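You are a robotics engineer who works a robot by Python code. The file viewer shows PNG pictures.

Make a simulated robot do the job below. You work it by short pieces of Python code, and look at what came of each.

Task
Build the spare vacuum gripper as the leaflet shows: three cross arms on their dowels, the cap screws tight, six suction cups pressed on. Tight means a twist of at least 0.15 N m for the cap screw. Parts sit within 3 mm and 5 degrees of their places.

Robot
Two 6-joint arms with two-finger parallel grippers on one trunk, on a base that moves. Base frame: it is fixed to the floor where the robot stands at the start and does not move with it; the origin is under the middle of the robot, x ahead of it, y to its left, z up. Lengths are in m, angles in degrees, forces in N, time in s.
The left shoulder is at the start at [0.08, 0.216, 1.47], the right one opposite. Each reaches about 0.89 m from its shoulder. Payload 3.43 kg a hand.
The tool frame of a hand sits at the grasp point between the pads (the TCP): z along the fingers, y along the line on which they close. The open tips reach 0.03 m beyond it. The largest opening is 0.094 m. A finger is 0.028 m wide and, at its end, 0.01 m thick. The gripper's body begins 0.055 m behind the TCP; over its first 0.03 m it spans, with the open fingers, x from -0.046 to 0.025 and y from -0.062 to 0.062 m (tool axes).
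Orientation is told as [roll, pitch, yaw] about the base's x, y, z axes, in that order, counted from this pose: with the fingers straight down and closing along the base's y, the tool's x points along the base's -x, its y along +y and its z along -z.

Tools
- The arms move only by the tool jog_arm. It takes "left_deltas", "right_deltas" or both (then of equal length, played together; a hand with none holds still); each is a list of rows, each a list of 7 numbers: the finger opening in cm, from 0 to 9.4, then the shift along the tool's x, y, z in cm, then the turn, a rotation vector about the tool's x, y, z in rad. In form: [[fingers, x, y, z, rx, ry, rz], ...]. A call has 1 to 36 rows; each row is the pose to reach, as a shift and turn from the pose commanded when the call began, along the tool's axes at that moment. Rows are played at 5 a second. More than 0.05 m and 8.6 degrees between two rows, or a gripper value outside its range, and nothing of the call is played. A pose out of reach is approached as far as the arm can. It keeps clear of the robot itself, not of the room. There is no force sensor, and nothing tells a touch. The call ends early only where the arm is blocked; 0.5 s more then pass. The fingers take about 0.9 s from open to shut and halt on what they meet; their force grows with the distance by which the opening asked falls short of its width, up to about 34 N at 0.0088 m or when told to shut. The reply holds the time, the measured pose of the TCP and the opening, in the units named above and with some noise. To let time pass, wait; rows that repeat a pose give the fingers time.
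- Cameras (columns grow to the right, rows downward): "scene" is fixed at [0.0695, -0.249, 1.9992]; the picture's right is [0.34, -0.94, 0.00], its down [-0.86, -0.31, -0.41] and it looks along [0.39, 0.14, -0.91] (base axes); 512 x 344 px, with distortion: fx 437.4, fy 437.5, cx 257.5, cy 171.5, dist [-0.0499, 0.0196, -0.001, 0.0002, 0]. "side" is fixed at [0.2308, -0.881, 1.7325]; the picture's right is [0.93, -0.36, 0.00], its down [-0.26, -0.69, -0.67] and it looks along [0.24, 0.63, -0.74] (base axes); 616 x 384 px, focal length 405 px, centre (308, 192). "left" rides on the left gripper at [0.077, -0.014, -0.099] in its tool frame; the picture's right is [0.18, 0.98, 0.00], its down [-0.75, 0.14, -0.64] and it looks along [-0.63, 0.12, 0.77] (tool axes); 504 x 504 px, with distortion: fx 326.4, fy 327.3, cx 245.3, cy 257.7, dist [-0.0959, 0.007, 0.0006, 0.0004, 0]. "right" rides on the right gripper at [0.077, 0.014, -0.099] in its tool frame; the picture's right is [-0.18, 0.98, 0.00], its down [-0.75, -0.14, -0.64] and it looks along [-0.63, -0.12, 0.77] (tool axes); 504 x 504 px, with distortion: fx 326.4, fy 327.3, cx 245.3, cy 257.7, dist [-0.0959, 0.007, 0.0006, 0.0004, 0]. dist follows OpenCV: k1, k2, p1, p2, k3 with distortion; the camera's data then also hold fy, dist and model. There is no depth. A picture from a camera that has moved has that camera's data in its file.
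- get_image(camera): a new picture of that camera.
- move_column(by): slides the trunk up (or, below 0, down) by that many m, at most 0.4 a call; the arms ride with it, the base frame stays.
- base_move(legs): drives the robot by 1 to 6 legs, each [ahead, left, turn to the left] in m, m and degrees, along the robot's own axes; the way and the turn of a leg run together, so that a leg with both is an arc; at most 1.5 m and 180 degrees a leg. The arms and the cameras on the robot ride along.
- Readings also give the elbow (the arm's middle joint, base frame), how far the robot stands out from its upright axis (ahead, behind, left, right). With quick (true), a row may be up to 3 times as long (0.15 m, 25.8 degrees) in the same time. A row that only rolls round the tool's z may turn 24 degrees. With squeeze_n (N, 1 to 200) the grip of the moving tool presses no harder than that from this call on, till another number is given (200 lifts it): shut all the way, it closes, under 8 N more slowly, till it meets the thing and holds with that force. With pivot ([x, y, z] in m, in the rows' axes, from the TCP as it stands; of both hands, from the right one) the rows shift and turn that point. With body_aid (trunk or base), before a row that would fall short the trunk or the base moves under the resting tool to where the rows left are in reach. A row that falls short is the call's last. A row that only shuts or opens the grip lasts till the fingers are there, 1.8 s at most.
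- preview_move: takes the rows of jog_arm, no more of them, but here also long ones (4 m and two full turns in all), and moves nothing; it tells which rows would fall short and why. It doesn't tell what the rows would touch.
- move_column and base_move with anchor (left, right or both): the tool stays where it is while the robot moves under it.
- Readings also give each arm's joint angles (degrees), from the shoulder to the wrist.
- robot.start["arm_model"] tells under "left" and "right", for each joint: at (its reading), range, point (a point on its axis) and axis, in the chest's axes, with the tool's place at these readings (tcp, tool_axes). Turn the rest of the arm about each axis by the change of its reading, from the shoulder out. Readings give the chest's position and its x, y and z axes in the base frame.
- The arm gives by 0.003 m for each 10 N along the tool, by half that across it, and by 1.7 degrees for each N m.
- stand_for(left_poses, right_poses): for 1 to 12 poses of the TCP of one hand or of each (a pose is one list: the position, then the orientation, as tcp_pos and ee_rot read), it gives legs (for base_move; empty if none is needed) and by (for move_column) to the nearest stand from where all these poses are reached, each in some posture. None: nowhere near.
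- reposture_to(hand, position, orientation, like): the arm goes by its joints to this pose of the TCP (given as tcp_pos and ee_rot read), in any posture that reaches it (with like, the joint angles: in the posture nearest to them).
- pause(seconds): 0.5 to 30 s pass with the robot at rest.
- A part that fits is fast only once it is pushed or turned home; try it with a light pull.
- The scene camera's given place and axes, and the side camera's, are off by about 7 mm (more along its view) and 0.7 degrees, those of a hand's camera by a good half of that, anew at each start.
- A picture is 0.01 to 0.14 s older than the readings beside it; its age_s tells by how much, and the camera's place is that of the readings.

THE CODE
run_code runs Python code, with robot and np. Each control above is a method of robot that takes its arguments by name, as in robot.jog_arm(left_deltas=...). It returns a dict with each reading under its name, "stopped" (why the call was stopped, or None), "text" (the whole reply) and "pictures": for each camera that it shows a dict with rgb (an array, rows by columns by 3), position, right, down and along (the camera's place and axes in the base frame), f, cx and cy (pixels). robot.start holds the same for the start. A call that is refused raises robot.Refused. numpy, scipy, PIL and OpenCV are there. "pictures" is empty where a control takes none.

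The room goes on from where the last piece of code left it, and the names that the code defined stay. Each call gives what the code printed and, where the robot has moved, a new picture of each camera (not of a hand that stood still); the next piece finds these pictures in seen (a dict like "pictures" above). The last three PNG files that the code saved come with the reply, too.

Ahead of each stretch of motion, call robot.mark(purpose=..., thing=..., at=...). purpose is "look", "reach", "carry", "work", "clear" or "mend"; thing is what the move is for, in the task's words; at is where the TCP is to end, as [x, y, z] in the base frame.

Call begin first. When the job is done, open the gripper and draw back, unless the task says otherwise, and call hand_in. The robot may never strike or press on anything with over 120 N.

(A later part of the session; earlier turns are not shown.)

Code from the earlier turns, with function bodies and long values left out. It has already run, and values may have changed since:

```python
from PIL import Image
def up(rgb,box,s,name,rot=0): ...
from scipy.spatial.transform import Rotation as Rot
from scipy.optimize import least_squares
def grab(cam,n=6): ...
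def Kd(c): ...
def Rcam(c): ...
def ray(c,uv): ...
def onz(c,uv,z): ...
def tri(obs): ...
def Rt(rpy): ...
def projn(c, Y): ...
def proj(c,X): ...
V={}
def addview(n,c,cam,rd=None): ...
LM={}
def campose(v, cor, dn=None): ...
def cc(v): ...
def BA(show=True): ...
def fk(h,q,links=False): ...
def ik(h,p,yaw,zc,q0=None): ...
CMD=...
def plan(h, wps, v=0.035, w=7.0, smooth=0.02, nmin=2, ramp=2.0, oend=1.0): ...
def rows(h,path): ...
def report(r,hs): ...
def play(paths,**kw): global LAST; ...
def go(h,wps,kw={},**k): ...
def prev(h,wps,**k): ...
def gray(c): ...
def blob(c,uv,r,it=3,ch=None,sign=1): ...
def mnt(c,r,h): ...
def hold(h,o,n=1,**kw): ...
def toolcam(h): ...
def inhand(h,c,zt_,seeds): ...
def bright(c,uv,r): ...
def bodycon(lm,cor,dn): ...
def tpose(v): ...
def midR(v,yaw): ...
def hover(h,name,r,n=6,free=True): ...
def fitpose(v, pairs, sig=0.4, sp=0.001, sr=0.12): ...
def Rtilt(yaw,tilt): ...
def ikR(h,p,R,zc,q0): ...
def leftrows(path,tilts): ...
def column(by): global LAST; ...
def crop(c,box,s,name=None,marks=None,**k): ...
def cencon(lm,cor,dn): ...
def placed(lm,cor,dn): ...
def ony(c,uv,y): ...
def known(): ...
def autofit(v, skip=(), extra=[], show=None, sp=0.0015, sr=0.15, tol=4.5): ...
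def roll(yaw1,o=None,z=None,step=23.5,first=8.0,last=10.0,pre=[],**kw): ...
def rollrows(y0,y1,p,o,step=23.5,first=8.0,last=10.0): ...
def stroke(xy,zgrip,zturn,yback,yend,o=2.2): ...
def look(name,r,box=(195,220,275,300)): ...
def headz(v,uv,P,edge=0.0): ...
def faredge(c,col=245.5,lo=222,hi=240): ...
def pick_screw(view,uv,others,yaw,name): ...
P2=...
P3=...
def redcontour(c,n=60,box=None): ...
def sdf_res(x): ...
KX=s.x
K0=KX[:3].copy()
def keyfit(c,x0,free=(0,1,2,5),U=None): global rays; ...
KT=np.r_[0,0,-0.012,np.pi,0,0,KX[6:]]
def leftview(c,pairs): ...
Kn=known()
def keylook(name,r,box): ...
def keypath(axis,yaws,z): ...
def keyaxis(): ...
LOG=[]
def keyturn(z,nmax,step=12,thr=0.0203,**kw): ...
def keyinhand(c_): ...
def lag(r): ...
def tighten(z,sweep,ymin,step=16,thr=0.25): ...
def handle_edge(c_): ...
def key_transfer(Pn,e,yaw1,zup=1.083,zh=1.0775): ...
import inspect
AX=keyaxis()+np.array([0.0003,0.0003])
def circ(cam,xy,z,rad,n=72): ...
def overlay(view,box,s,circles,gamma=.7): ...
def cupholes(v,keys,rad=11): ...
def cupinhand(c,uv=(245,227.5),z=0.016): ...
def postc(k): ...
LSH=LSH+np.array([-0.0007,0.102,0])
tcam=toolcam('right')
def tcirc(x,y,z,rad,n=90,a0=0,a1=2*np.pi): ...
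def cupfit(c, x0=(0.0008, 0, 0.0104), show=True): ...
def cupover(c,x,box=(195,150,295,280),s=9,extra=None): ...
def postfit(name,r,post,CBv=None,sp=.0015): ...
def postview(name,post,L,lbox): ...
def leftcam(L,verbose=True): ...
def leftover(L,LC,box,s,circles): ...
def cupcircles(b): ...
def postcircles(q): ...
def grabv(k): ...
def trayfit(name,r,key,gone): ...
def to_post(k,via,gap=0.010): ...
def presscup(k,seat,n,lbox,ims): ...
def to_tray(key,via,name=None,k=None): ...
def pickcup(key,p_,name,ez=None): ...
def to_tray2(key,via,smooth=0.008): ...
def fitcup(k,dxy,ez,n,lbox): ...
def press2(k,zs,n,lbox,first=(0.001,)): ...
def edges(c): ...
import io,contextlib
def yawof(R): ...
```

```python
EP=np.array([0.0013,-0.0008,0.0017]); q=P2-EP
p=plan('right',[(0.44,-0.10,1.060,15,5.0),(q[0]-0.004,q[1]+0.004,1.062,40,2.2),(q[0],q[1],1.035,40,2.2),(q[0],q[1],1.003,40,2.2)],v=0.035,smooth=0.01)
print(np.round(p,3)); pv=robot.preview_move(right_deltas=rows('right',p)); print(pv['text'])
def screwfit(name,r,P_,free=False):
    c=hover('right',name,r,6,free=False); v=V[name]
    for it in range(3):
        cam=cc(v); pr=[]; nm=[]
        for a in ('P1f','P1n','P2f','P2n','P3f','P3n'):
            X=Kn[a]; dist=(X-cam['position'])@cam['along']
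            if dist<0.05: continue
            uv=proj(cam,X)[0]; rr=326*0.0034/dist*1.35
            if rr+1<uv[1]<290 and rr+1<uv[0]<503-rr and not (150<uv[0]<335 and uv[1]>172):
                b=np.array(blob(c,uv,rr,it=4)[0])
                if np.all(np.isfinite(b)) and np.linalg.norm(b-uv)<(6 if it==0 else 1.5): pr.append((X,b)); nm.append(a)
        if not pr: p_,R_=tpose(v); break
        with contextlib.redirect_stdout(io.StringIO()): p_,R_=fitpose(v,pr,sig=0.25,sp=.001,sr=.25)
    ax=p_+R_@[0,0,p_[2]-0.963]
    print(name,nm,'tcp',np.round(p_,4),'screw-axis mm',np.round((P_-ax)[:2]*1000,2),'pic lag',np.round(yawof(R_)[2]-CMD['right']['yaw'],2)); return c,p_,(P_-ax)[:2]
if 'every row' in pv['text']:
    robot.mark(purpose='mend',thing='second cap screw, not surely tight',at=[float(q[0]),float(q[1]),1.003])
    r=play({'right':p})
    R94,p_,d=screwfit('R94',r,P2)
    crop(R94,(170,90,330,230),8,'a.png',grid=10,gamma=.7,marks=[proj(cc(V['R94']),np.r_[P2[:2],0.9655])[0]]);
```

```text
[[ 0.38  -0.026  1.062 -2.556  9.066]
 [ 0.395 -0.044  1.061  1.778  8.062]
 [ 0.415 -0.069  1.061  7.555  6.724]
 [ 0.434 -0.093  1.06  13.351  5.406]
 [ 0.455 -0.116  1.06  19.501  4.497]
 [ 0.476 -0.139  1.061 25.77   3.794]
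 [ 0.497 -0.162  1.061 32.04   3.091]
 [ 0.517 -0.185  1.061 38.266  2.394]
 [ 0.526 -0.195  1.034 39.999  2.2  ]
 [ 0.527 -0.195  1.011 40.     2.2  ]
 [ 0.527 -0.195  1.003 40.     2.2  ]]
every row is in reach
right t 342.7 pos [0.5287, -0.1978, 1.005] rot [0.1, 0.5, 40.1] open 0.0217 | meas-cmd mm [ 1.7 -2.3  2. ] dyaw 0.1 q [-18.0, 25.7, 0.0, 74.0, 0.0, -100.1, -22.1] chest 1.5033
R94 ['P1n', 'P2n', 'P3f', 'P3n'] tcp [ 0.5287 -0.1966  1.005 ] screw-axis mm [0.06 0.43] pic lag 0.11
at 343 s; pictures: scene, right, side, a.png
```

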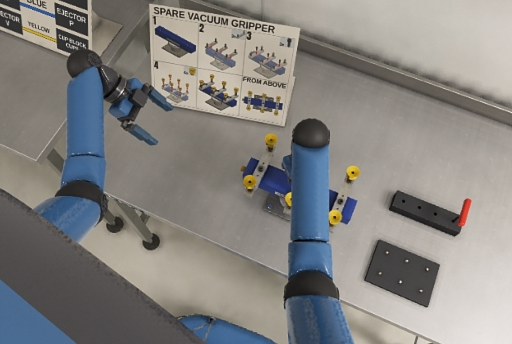

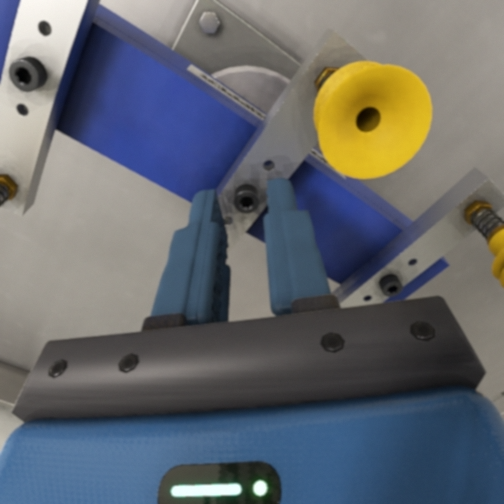

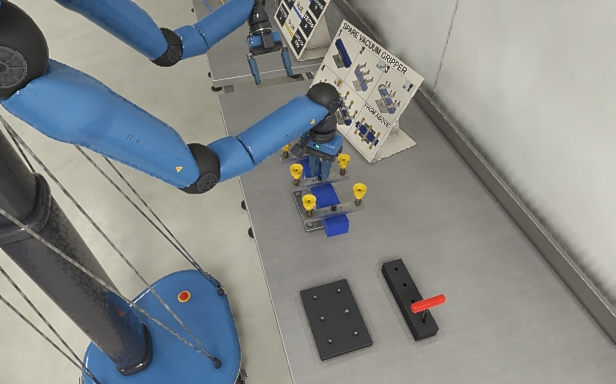

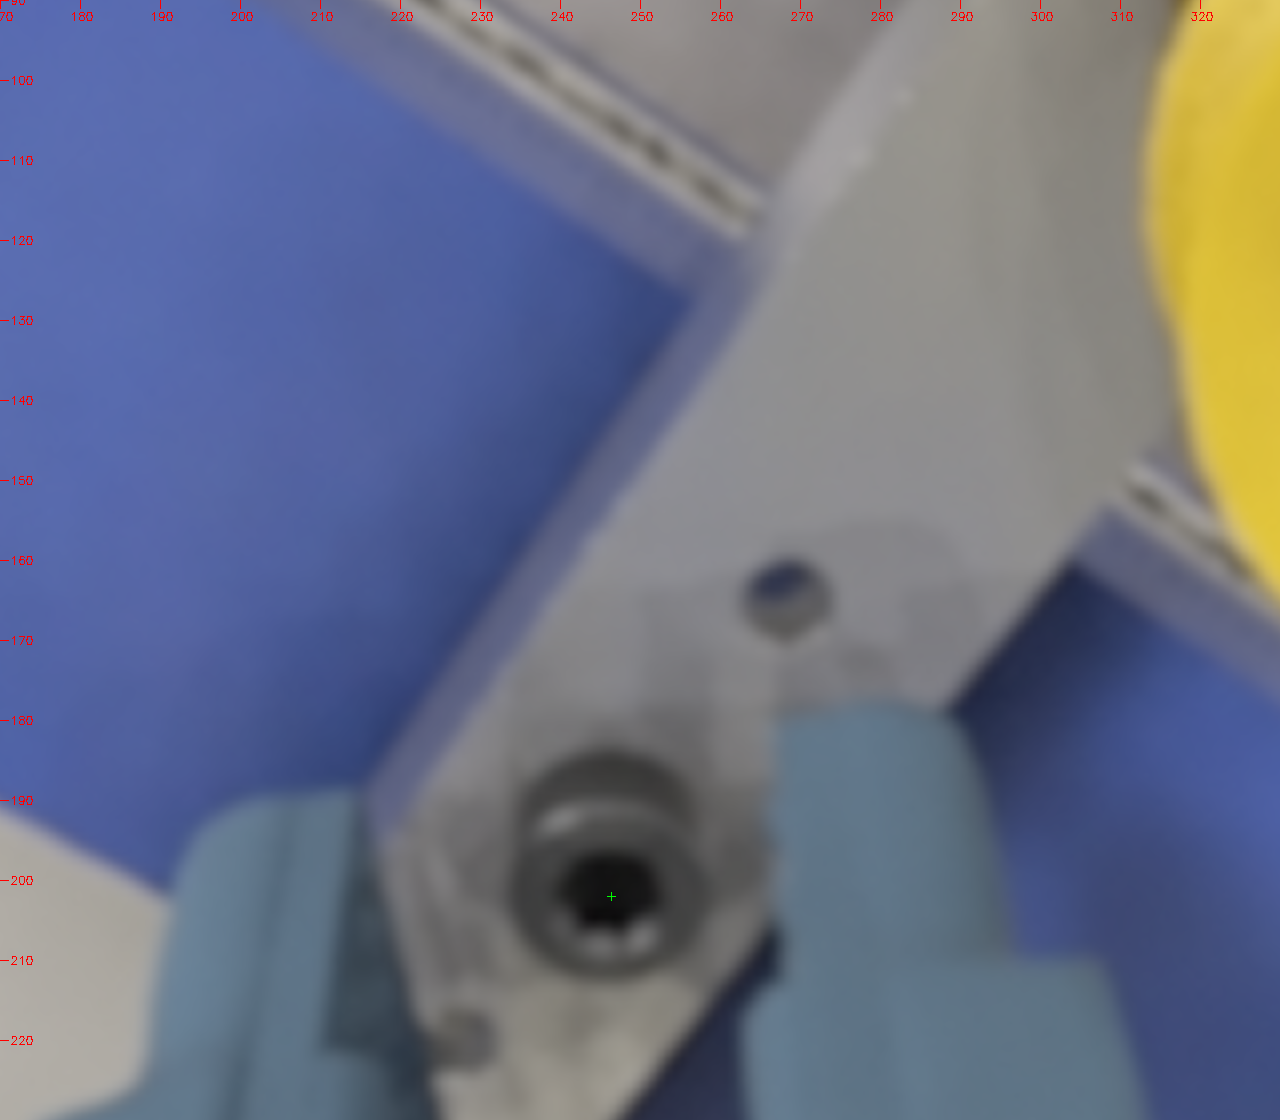

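```python
def fingerturn(P_,d,n,ymin,step=14,thr=0.6):
    c=CMD['right']; t=c['p'][:2]+d; y0=c['yaw']; zg=0.9885
    robot.mark(purpose='mend',thing='turn the cap screw tight',at=[float(t[0]),float(t[1]),zg])
    r=play({'right':[np.r_[t,z,y0,2.2] for z in (0.997,0.991,zg)]+[np.r_[t,zg,y0,0]]},squeeze_n=200)
    ims=[screwfit(f'R{n}_0',r,P_)[0]]; i=0; hi=0
    if not 0.010<r['right_opening']<0.0145: print('bad grip'); return r,ims
    while CMD['right']['yaw']-step>=ymin:
        y_=CMD['right']['yaw']; i+=1
        r=play({'right':[np.r_[t,zg,y_-step/2,0],np.r_[t,zg,y_-step,0]]})
        c_,p_,d_=screwfit(f'R{n}_{i}',r,P_); ims.append(c_)
        q=r['right_joint angles']; lp=yawof(tpose(V[f'R{n}_{i}'])[1])[2]-CMD['right']['yaw']; lj=-(q[0]+q[6])-CMD['right']['yaw']
        L_=(lag(r)+lp+lj)/3; print('   lag read/pic/joint',round(lag(r),2),round(lp,2),round(lj,2),'mean',round(L_,2))
        if r['stopped'] or L_>thr: break
    T_=[crop(c_,(222,190,272,240),7,gamma=.5) for c_ in ims]
    while len(T_)%4: T_.append(np.zeros_like(T_[0]))
    Image.fromarray(np.vstack([np.hstack(T_[j:j+4]) for j in range(0,len(T_),4)])).save('a.png')
    return r,ims
r,ims=fingerturn(P2,np.array([0.0,0.0004]),95,-17)
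```

```text
right t 344.3 pos [0.5271, -0.1968, 0.9891] rot [0.0, 0.5, 40.1] open 0.0118 | meas-cmd mm [ 0.1 -1.7  0.6] dyaw 0.1 q [-18.1, 25.5, 0.0, 71.7, -0.2, -97.5, -22.0] chest 1.5028
R95_0 ['P1n', 'P3n'] tcp [ 0.5283 -0.1968  0.9902] screw-axis mm [0.22 0.68] pic lag 0.07
right t 345.1 pos [0.5278, -0.1959, 0.9909] rot [-0.3, 0.4, 26.3] open 0.0119 | meas-cmd mm [ 0.8 -0.8  2.4] dyaw 0.3 q [-18.3, 25.5, 0.0, 71.6, -0.4, -97.4, -8.3] chest 1.5028
R95_1 ['P1n'] tcp [ 0.5281 -0.1965  0.9905] screw-axis mm [0.25 0.49] pic lag 0.27
   lag read/pic/joint 0.3 0.27 0.6 mean 0.39
right t 345.8 pos [0.5275, -0.1959, 0.9908] rot [-0.3, 0.2, 11.8] open 0.0118 | meas-cmd mm [ 0.5 -0.8  2.3] dyaw -0.2 q [-18.2, 25.5, 0.0, 71.6, -0.2, -97.3, 6.3] chest 1.5028
R95_2 ['P1f', 'P1n', 'P2n', 'P3f'] tcp [ 0.5287 -0.196   0.9899] screw-axis mm [-0.29 -0.08] pic lag -0.14
   lag read/pic/joint -0.2 -0.14 -0.1 mean -0.15
right t 346.7 pos [0.5278, -0.1961, 0.9901] rot [-0.2, 0.4, -2.0] open 0.0113 | meas-cmd mm [ 0.8 -1.   1.6] dyaw 0.0 q [-18.2, 25.5, 0.0, 71.6, -0.1, -97.4, 20.2] chest 1.5028
R95_3 ['P1f', 'P1n', 'P3f', 'P3n'] tcp [ 0.528  -0.1965  0.9898] screw-axis mm [0.47 0.3 ] pic lag 0.09
   lag read/pic/joint 0.0 0.09 0.0 mean 0.03
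right t 347.4 pos [0.5274, -0.1957, 0.9901] rot [-0.3, 0.0, -15.8] open 0.0113 | meas-cmd mm [ 0.4 -0.6  1.6] dyaw 0.2 q [-18.2, 25.2, 0.0, 72.1, -0.2, -97.4, 34.0] chest 1.5047
R95_4 ['P1f', 'P1n', 'P3n'] tcp [ 0.5274 -0.1962  0.9899] screw-axis mm [0.89 0.05] pic lag 0.45
   lag read/pic/joint 0.2 0.45 0.2 mean 0.28
at 347 s; pictures: scene, right, side, a.png
```

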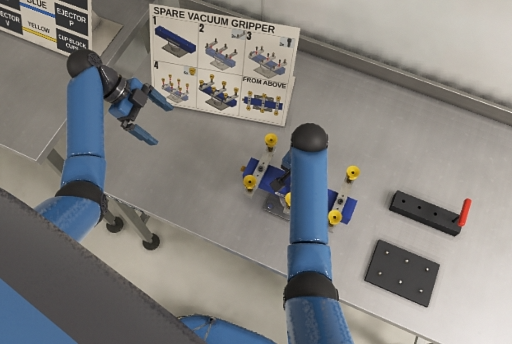

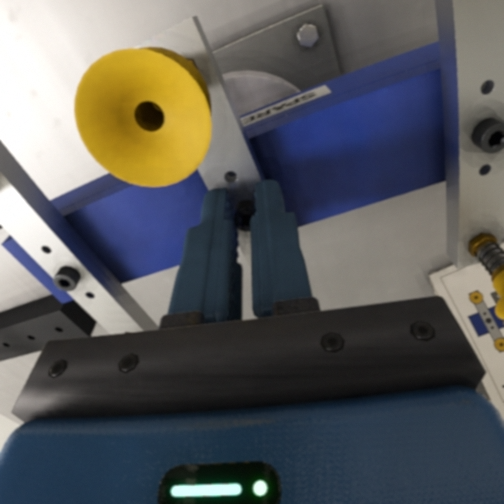

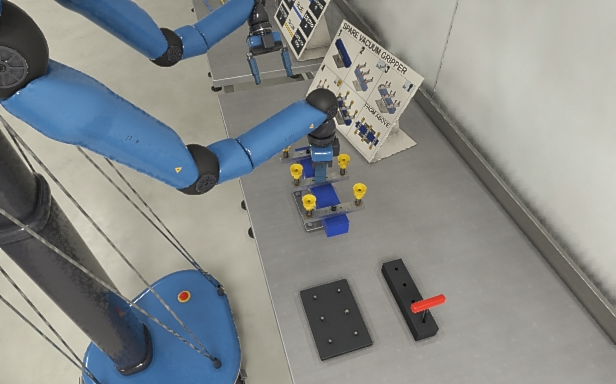

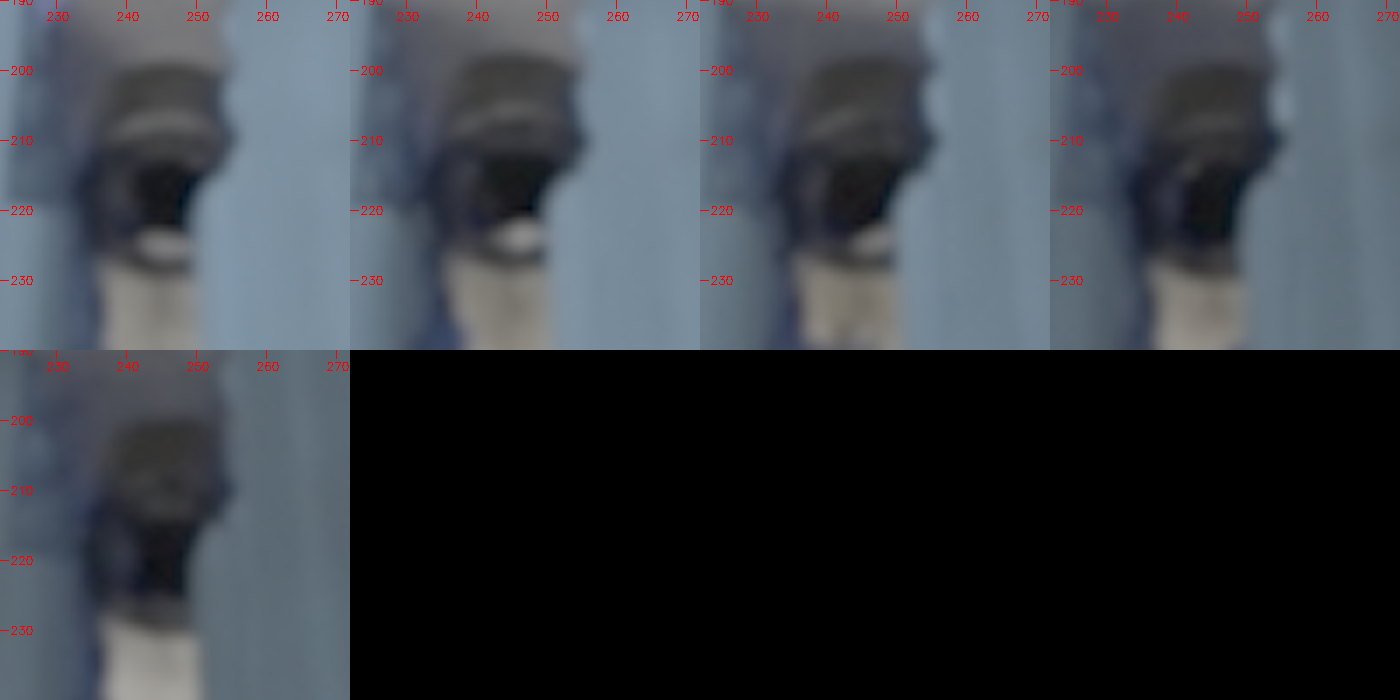

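```python
c=CMD['right']; x,y,z=c['p']
robot.mark(purpose='clear',thing='second cap screw',at=[float(x),float(y),1.062])
r=hold('right',2.2)
r=go('right',[(x,y,1.015,-12,2.4),(x,y,1.064,-4,4.6)],v=0.03,smooth=0.005)
R96,p96,d=screwfit('R96',r,P2); e0=p96-CMD['right']['p']; r0=r
robot.mark(purpose='mend',thing='hex key, to make sure of the second and third cap screws',at=[float(x),float(y-0.102),1.064])
r=robot.base_move(legs=[[0.001,-0.102,0]]); LAST=r
print(r['stopped'],r0['robot x, y, heading'],r['robot x, y, heading'],r['chest position'],r['right_tcp_pos'],r['right_ee_rot'])
R97,p97,d=screwfit('R97',r,P3)
```

```text
right t 348.2 pos [0.5283, -0.1968, 0.9908] rot [-0.2, 0.0, -15.9] open 0.0216 | meas-cmd mm [ 1.3 -1.7  2.3] dyaw 0.1 q [-18.2, 25.3, 0.0, 72.0, -0.1, -97.4, 34.1] chest 1.5048
right t 349.6 pos [0.5278, -0.1955, 1.0659] rot [-0.3, 0.1, -3.9] open 0.0458 | meas-cmd mm [ 0.8 -0.4  1.9] dyaw 0.1 q [-18.2, 27.1, 0.0, 82.8, -0.2, -110.0, 22.1] chest 1.5048
R96 ['P1f', 'P1n', 'P2n', 'P3f', 'P3n'] tcp [ 0.5286 -0.1953  1.0657] screw-axis mm [-0.37 -0.57] pic lag 0.15
None [-0.035, -0.1395, -0.1] [-0.0303, -0.2441, 0.0] [-0.0356, -0.2451, 1.5029] [0.5281, -0.302, 1.0658] [0.0, 0.1, -4.1]
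R97 ['P2f', 'P2n', 'P3f', 'P3n'] tcp [ 0.5289 -0.3019  1.0656] screw-axis mm [-8.14 -4.19] pic lag 0.11
at 351 s; pictures: scene, right, left, side
```

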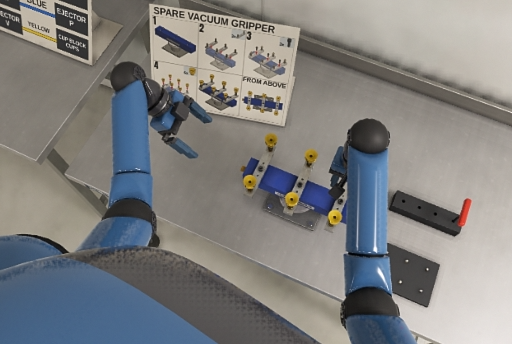

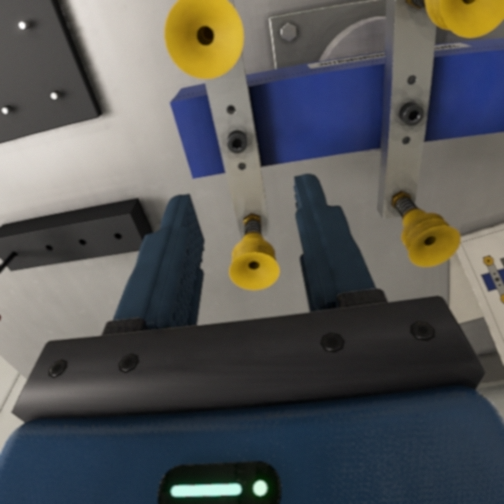

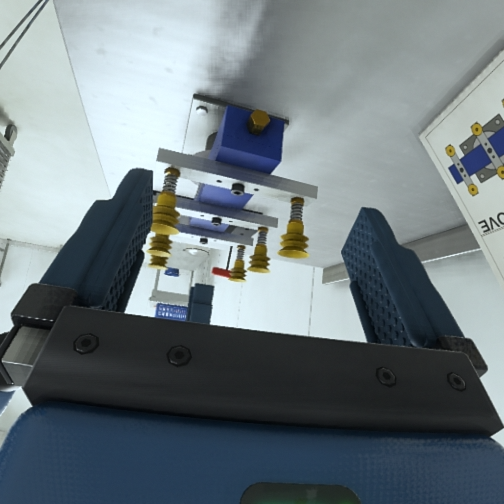

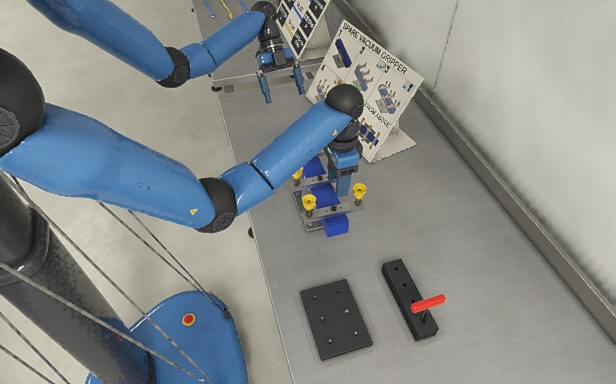

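```python
CMD['right']['p']=p97-e0+[0,0.002,0]; print(CMD['right']['p'])
dsh=np.array([0.0003,-0.1046,0]); CMD['left']['p']=CMD['left']['p']+dsh; LSH=LSH+dsh
p=plan('right',[(0.545,-0.38,1.06,-4,4.6),(0.600,-0.60,1.022,-4,4.6),(0.603,-0.6128,1.004,-4,4.6)],v=0.04,smooth=0.012)
pv=robot.preview_move(right_deltas=rows('right',p+[np.r_[0.606,-0.613,z,-4,4.6] for z in (0.97,0.95,0.944)]+[np.r_[0.6105,-0.613,0.944,-4,4.6]])); print(pv['text'])
robot.mark(purpose='reach',thing='hex key',at=[0.603,-0.6128,1.004])
r=play({'right':p})
R98=hover('right','R98',r,6,free=False); v=V['R98']
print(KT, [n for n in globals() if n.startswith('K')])
cam=cc(v)
crop(R98,(150,60,504,330),5,'a.png',grid=10,gamma=.6,marks=[proj(cam,np.r_[LM[k][:2],0.8748])[0] for k in ('kh','s1','s2','s3')]);
```

```text
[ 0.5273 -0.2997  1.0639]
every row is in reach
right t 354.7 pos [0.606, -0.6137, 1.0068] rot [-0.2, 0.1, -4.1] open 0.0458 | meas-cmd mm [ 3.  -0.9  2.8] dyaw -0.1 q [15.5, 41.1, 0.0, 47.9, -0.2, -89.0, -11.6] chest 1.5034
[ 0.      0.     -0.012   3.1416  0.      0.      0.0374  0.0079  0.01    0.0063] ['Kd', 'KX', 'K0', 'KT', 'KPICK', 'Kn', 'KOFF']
at 355 s; pictures: scene, right, left, side, a.png
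```

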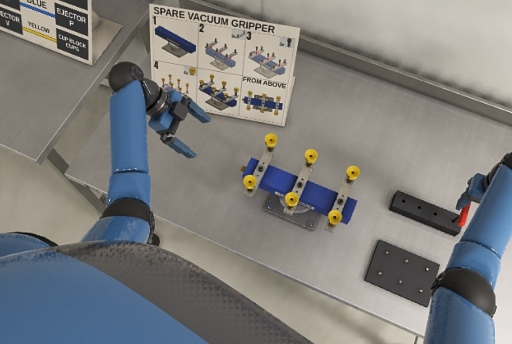

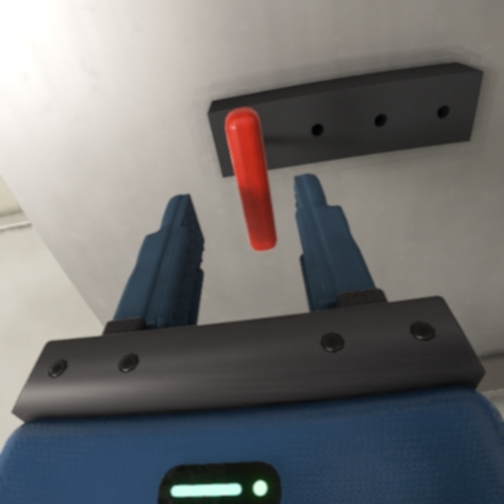

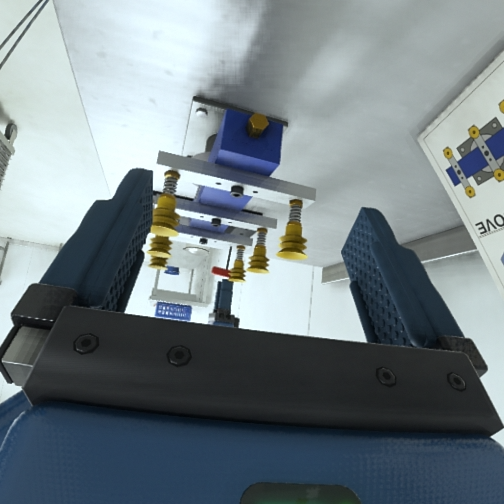

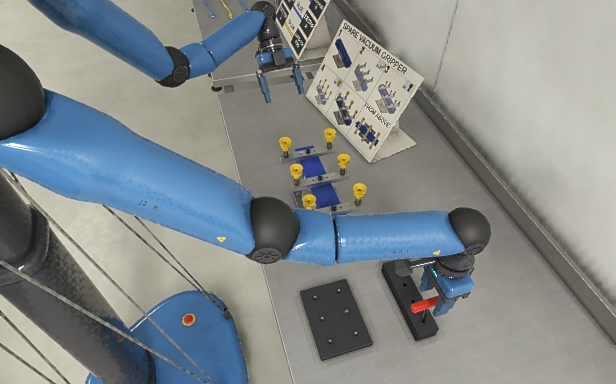

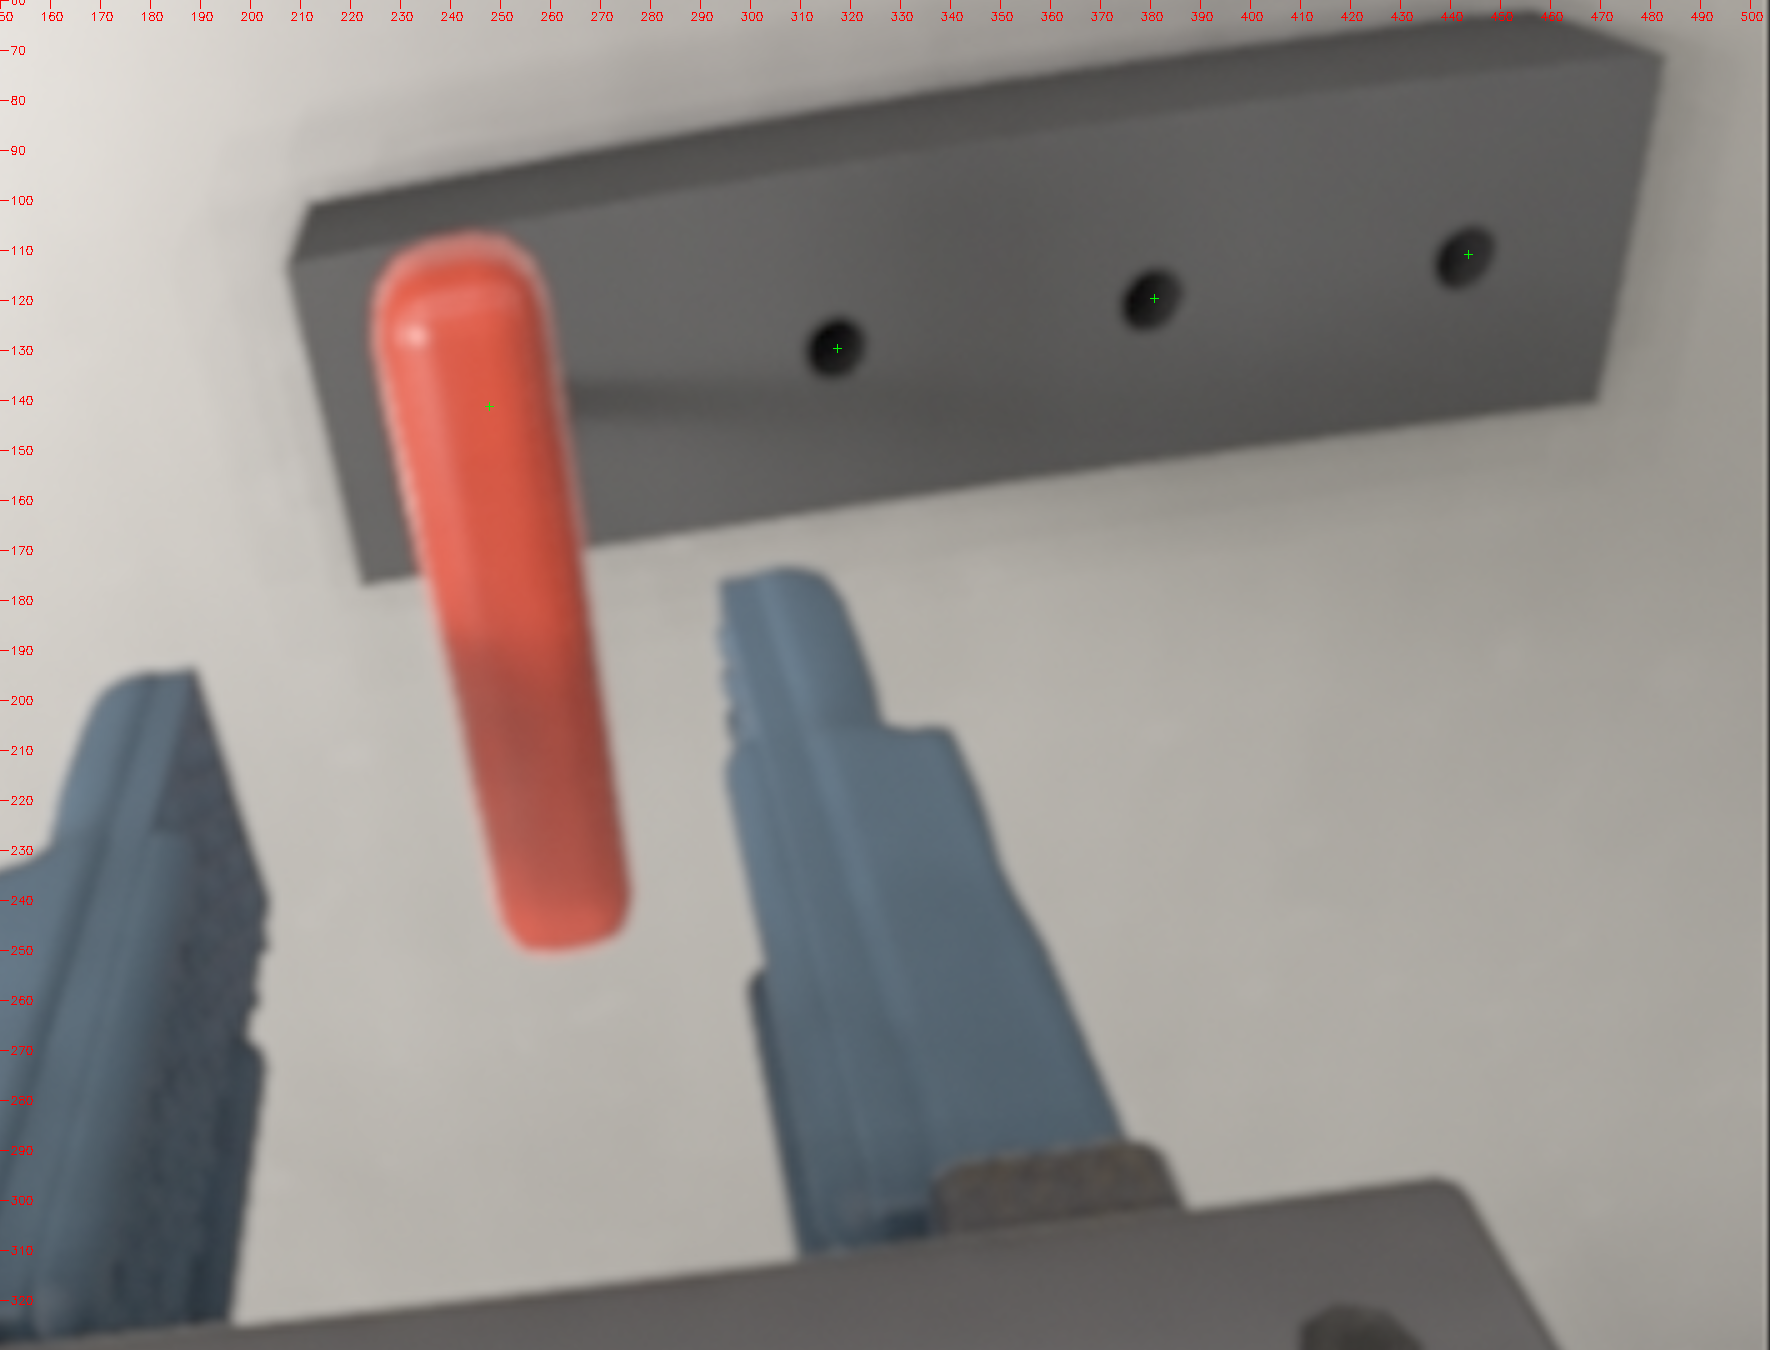

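```python
print(KX,K0)
HB={'s3':(0.6127,-0.5632),'s2':(0.6164,-0.5185),'s1':(0.6199,-0.474)}
pr=[(np.r_[HB[k],0.8748],blob(R98,uv,9)[0]) for k,uv in (('s3',(317,129.5)),('s2',(380,120)),('s1',(443,111.5)))]
p_,R_=fitpose(v,pr,sp=.001,sr=.12); print(p_,(p_-CMD['right']['p'])*1000)
cam=dict(cc(v)); cam['f64']=R98['f64']
U=redcontour(cam,100)
rays=[(cam['position'],np.array([ray(cam,u) for u in U]),1.)]
H=np.array([0.6090,-0.6135,0.8585])   # middle of the hole: the key pivots about it
def kpose(y):
    Rk=Rot.from_euler('xyz',[y[0],y[1],y[2]]).as_matrix(); C=H+Rk@np.array([0,0,0.9566-H[2]])
    return np.r_[C,y[:3],KT[6:]]
s=least_squares(lambda y:sdf_res(kpose(y)),[-0.04,-0.05,-0.07],x_scale=1e-2,loss='soft_l1'); xk=kpose(s.x)
print('handle',xk[:3],np.degrees(s.x),'rms',s.fun.std().round(2),s.fun.mean().round(2))
```

```text
[ 0.6096 -0.6129  0.9564  0.0037  0.0054 -0.0677  0.0374  0.0079  0.01    0.0063] [ 0.6096 -0.6129  0.9564]
fit dn [ 0.01  0.52 -0.17] [ 0.02 -0.   -0.07] res px [-0.1 -0.4  0.3  0.1 -0.2  0.3]
[ 0.606  -0.6132  1.0066] [ 3.0053 -0.3769  2.6267]
handle [ 0.6032 -0.6088  0.9563] [-2.4851 -3.6078 -4.1382] rms 0.75 -0.21
at 355 s; pictures: none, as the robot has not moved
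```

```python
from scipy.spatial.transform import Slerp
def playR(poses,**kw):
    global LAST
    c=CMD['right']; rw=[[float(o)]+list(map(float,c['R'].T@(p-c['p'])*100))+list(map(float,Rot.from_matrix(c['R'].T@R).as_rotvec())) for p,R,o in poses]
    pv=robot.preview_move(right_deltas=rw); print(pv['text'])
    assert 'every row' in pv['text']
    r=robot.jog_arm(right_deltas=rw,**kw); LAST=r; c.update(p=poses[-1][0].copy(),R=poses[-1][1].copy(),o=poses[-1][2])
    print(r['stopped'],r['right_tcp_pos'],r['right_ee_rot'],r['right_opening'],np.round((np.array(r['right_tcp_pos'])-c['p'])*1000,1)); return r
e=np.array([0.0028,-0.0004,0.0022])
Rk=Rot.from_euler('xyz',s.x).as_matrix(); Rg=Rk@Rt([0,0,0]); R0=Rt([0,0,-4]); sl=Slerp([0,1],Rot.from_matrix([R0,Rg]))
up_=Rk@np.array([0,0,1.]); pg=xk[:3]-0.0075*up_-e
robot.mark(purpose='reach',thing='hex key',at=list(map(float,pg)))
p0=CMD['right']['p']
poses=[((p0+pg+0.045*up_)/2,sl(0.5).as_matrix(),4.2),(pg+0.032*up_,Rg,3.8),(pg+0.014*up_,Rg,3.4),(pg+0.003*up_,Rg,3.4),(pg,Rg,3.4),(pg,Rg,0)]
r=playR(poses,squeeze_n=200)
R99=grab('right',6); print(keyinhand(R99)[:6], keyinhand(V['R50']['c'])[:6])
Image.fromarray(np.hstack([crop(c_,(190,135,300,335),6,grid=10,gamma=.6) for c_ in (V['R51']['c'],R99)])).save('a.png')
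```

```text
every row is in reach
None [0.6029, -0.609, 0.9488] [-2.5, -3.6, -3.9] 0.0193 [ 2.1 -0.2  2.2]
rms 0.56 -0.18
rms 0.64 -0.19
[-0.0004  0.     -0.0079  3.1416  0.      0.0079] [-0.0001  0.     -0.0075  3.1416  0.     -0.0064]
at 357 s; pictures: scene, right, side, a.png
```

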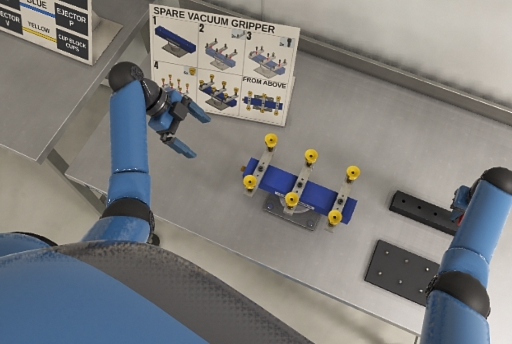

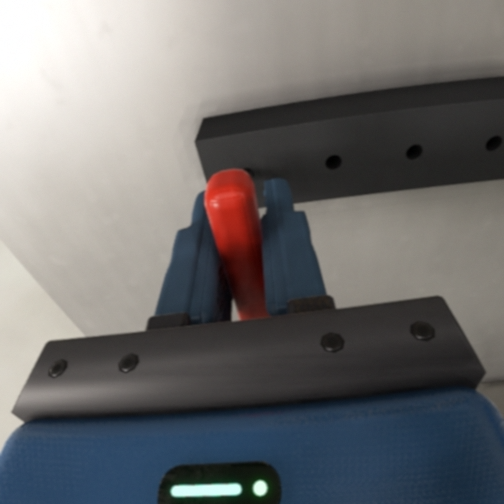

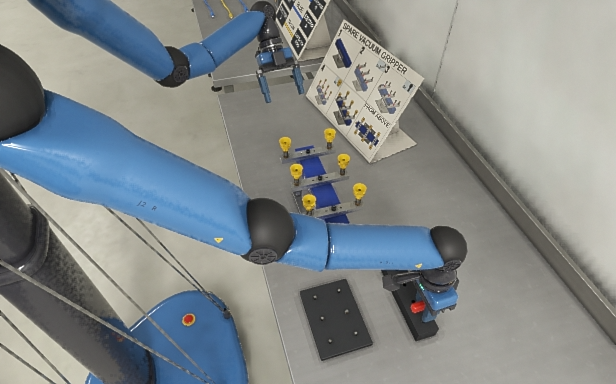

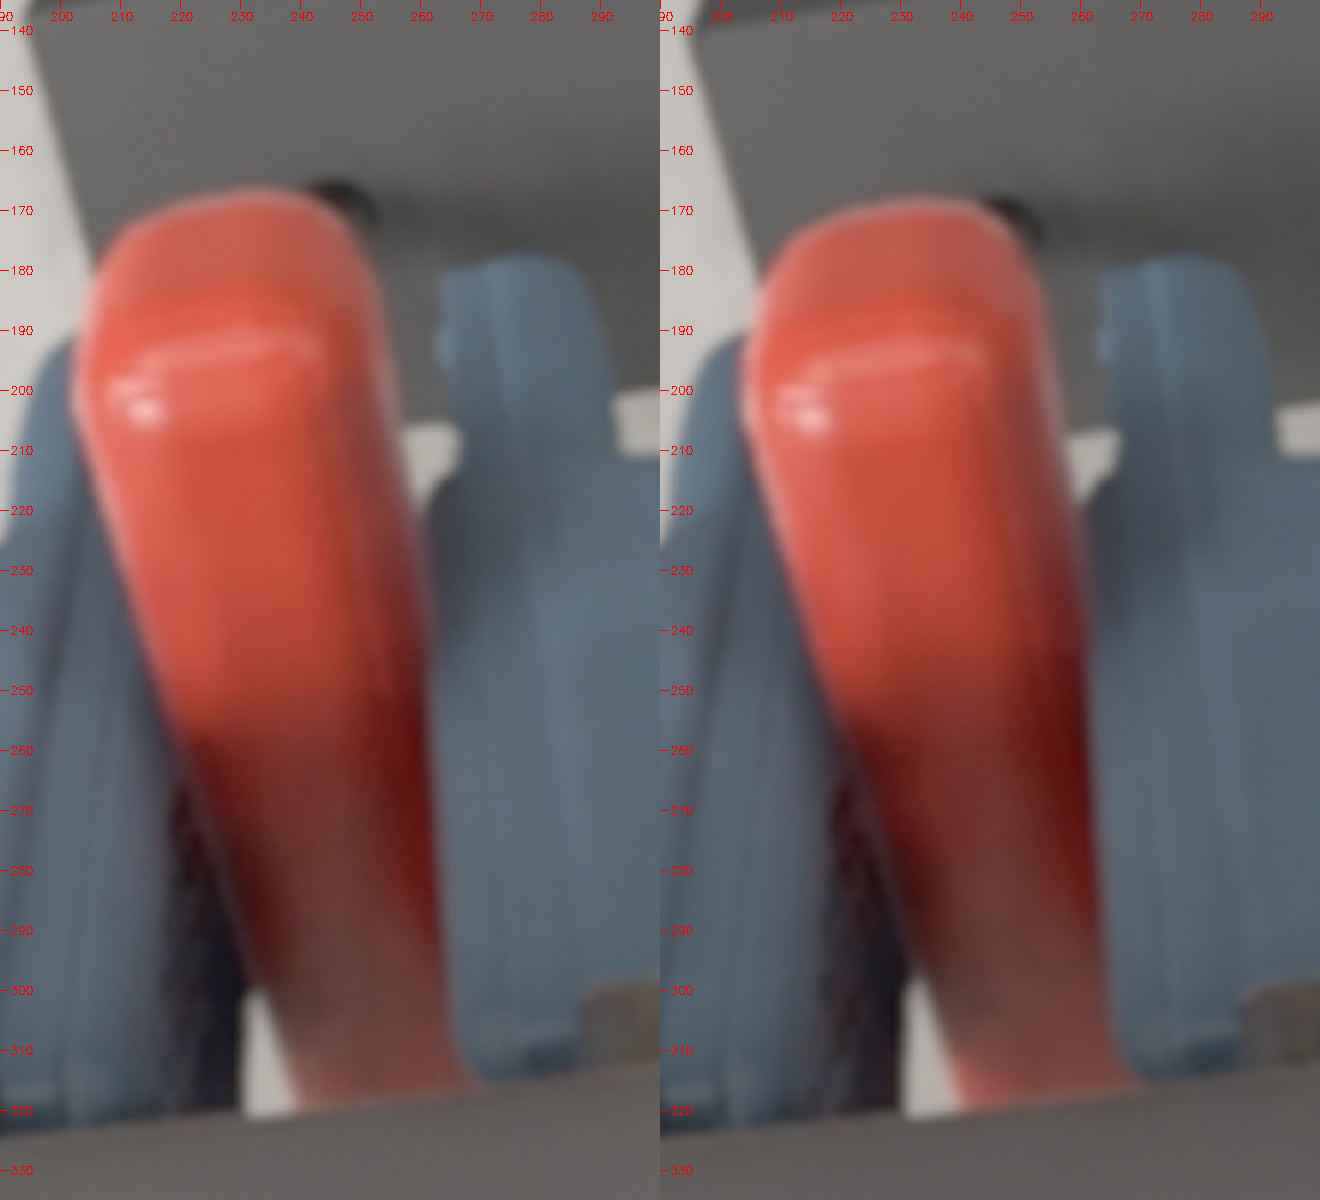

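```python
e=np.array([0.0022,-0.0003,0.0022]); robot.mark(purpose='carry',thing='hex key to the third cap screw',at=[0.52,-0.306,1.076])
top=np.array([0.6091,-0.6135,0])-e
c=CMD['right']; pa=c['p'].copy()
lead=[(np.r_[(pa[:2]+top[:2])/2,0.952],sl(0.5).as_matrix(),0),(np.r_[top[:2],0.963],R0,0),(np.r_[top[:2],0.981],R0,0)]
sv=dict(c); c.update(p=lead[-1][0].copy(),yaw=-4.,R=R0)
EK=np.array([0.0020,-0.0003,0.0025]); q=np.r_[P3[:2],0.9655+0.1061+0.005]-EK
p=plan('right',[(top[0],top[1]+.003,1.005,-4,0),(0.56,-0.47,1.07,-1,0),(0.523,-0.36,1.084,3,0),(q[0],q[1]-0.004,1.080,4,0),(q[0],q[1],q[2],4,0)],v=0.035,smooth=0.012,ramp=1.5); c.update(sv)
print(np.round(p,3)[:,:4].tolist())
r=playR(lead+[(x_[:3],Rt([0,0,x_[3]]),0) for x_ in p]); CMD['right']['yaw']=4.
R100,p_,d=screwfit('R100',r,P3); L100=grab('left',8)
a=crop(R100,(200,115,290,195),10,grid=10,gamma=.6);b=crop(L100,(180,220,225,270),16,grid=10)
Image.fromarray(np.hstack([a,b[:800]])).save('a.png'); print(p_-CMD['right']['p'])
```

```text
[[0.607, -0.611, 0.992, -3.983], [0.6, -0.59, 1.014, -3.561], [0.59, -0.561, 1.028, -2.945], [0.581, -0.532, 1.041, -2.328], [0.571, -0.503, 1.055, -1.711], [0.561, -0.474, 1.067, -1.05], [0.551, -0.443, 1.073, -0.027], [0.54, -0.412, 1.077, 1.109], [0.53, -0.381, 1.081, 2.243], [0.522, -0.349, 1.083, 3.21], [0.519, -0.316, 1.079, 3.852], [0.519, -0.306, 1.074, 4.0]]
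every row is in reach
None [0.5205, -0.3063, 1.0761] [0.0, 0.1, 3.8] 0.0193 [ 1.8 -0.5  2. ]
R100 ['P2f', 'P2n', 'P3n'] tcp [ 0.5211 -0.3061  1.0767] screw-axis mm [-0.33 -0.02] pic lag -0.1
[ 0.0024 -0.0003  0.0026]
at 360 s; pictures: scene, right, side, a.png
```

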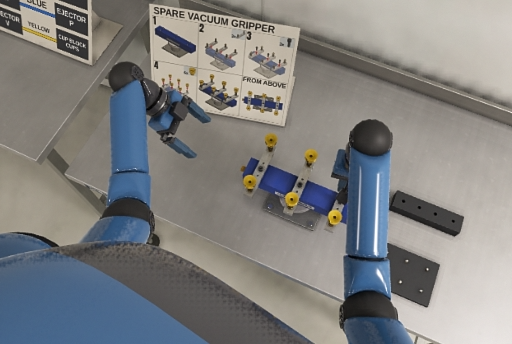

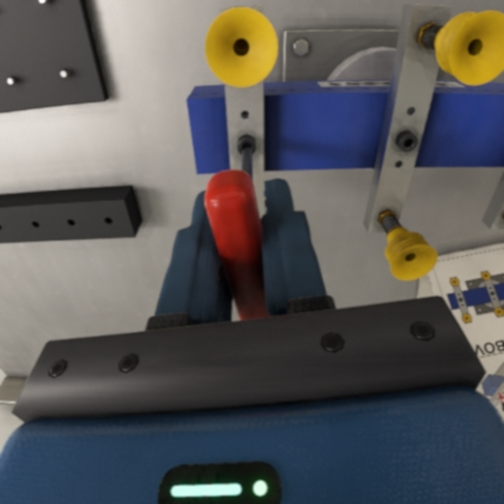

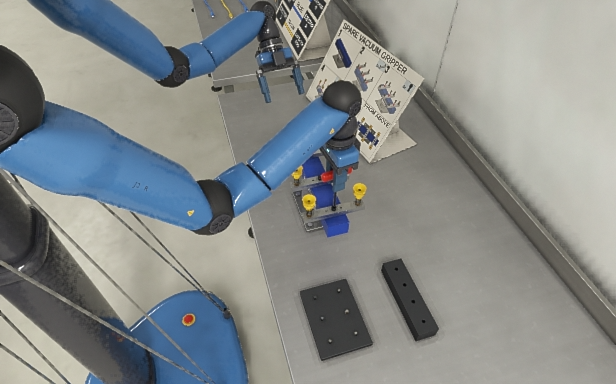

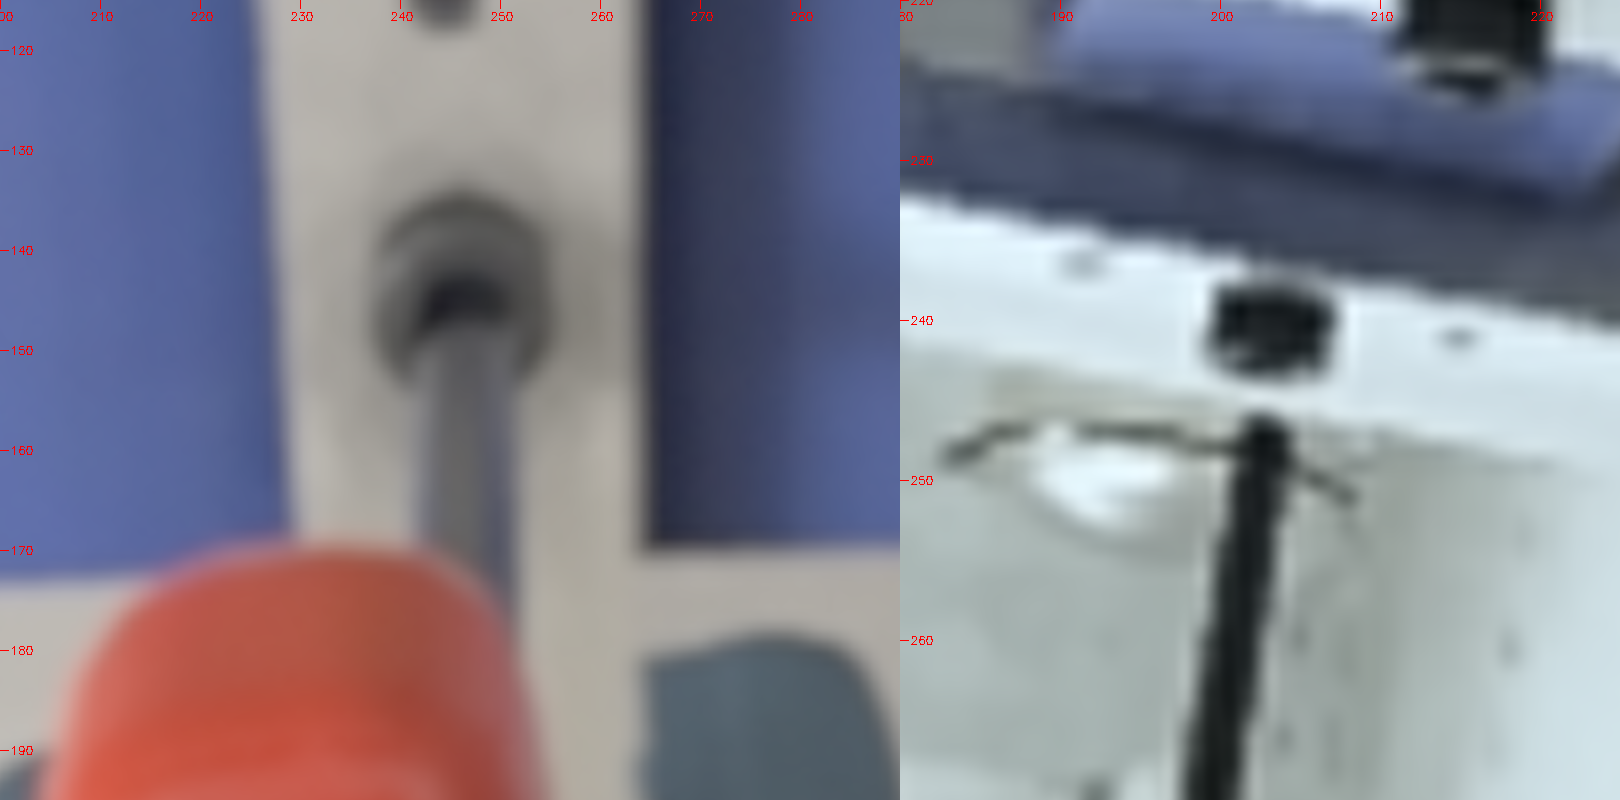

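```python
ne=onz(tcam,(246.3,148.0),0.1061); tipt=ne-[0.0032,0,0]
he=onz(tcam,(246.2,134.2),p_[2]-0.9575); headt=he-[0.0065,0,0]
print('tip in tool',tipt*1000,'head',headt*1000,'model head',R_.T@(P3-p_)*1000)
ne0=onz(tcam,(245.7,146.7),0.1065); he0=onz(tcam,(245.4,134.5),1.0772-0.9575); print('earlier tip',(ne0-[.0032,0,0])*1000,'head',(he0-[.0065,0,0])*1000)
```

```text
tip in tool [ -1.7543   0.6253 106.1   ] head [ -0.4945   1.394  119.2477] model head [  0.1645   0.3413 119.4528]
earlier tip [ -0.9719   0.3709 106.5   ] head [ -0.7503   0.796  119.7   ]
at 360 s; pictures: none, as the robot has not moved
```

```python
KOFF=np.array([-0.0010,0.0,0.1061])
def keytight(P_,n,z,ymin,step=12,thr=0.62):
    ims=[]; i=0; hist=[]; o0=LAST['right_opening']
    while CMD['right']['yaw']-step>=ymin:
        y_=CMD['right']['yaw']; i+=1
        r=play({'right':keypath(AX,[y_-step/2,y_-step],z)})
        c_,p_,d_=screwfit(f'R{n}_{i}',r,P_); ims.append(c_)
        q=r['right_joint angles']; lp=yawof(tpose(V[f'R{n}_{i}'])[1])[2]-CMD['right']['yaw']; lj=-(q[0]+q[6])-CMD['right']['yaw']
        L_=(lag(r)+lp+lj)/3; hist.append(L_); print('   lag read/pic/joint',round(lag(r),2),round(lp,2),round(lj,2),'MEAN',round(L_,2),'open',r['right_opening'])
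        if r['stopped'] or L_>1.0 or r['right_opening']>o0+0.0008 or (len(hist)>1 and min(hist[-2:])>thr-0.07): break
    T_=[crop(c_,(200,130,290,230),5,gamma=.6) for c_ in ims]
    while len(T_)%4: T_.append(np.zeros_like(T_[0]))
    Image.fromarray(np.vstack([np.hstack(T_[j:j+4]) for j in range(0,len(T_),4)])).save('b.png')
    return r
c=CMD['right']; t=c['p'][:2]+[-0.0009,0.0003]
robot.mark(purpose='carry',thing='hex key into the third cap screw',at=[float(t[0]),float(t[1]),1.0645])
r=play({'right':[np.r_[t,z,4,0] for z in (1.072,1.068,1.0645)]})
R101,p_,d=screwfit('R101',r,P3); L101=grab('left',6)
a=crop(R101,(200,115,290,195),10,grid=10,gamma=.6);b=crop(L101,(180,220,225,270),16,grid=10)
Image.fromarray(np.hstack([a,b[:800]])).save('a.png')
if p_[2]<1.0685:
    AX=keyaxis(); robot.mark(purpose='mend',thing='turn the third cap screw fully tight',at=[float(AX[0]),float(AX[1]),1.0635])
    r=keytight(P3,101,1.0635,-58)
```

```text
right t 361.1 pos [0.5204, -0.3069, 1.0673] rot [-0.1, 0.1, 3.8] open 0.0193 | meas-cmd mm [ 2.6 -1.4  2.8] dyaw -0.2 q [-17.7, 25.5, 0.0, 85.7, -0.1, -111.3, 13.8] chest 1.5034
R101 ['P2f', 'P2n', 'P3n'] tcp [ 0.5203 -0.3059  1.0673] screw-axis mm [ 0.72 -0.01] pic lag -0.04
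right t 361.9 pos [0.5201, -0.3056, 1.0678] rot [-0.2, 0.1, -7.2] open 0.0193 | meas-cmd mm [ 2.3 -0.3  4.3] dyaw 0.8 q [-17.8, 25.5, 0.0, 85.6, -0.2, -111.3, 24.9] chest 1.5031
R101_1 ['P2f', 'P2n', 'P3n'] tcp [ 0.5201 -0.3053  1.0674] screw-axis mm [ 0.83 -0.34] pic lag 1.0
   lag read/pic/joint 0.8 1.0 0.9 MEAN 0.9 open 0.0193
right t 362.7 pos [0.5203, -0.3055, 1.0678] rot [-0.1, 0.1, -19.2] open 0.0193 | meas-cmd mm [ 2.4 -0.4  4.3] dyaw 0.8 q [-17.7, 25.5, 0.0, 85.6, -0.1, -111.3, 36.9] chest 1.5031
R101_2 ['P2f', 'P2n', 'P3n'] tcp [ 0.5203 -0.3052  1.0674] screw-axis mm [ 0.87 -0.6 ] pic lag 0.97
   lag read/pic/joint 0.8 0.97 0.8 MEAN 0.86 open 0.0193
at 363 s; pictures: scene, right, side, a.png, b.png
```

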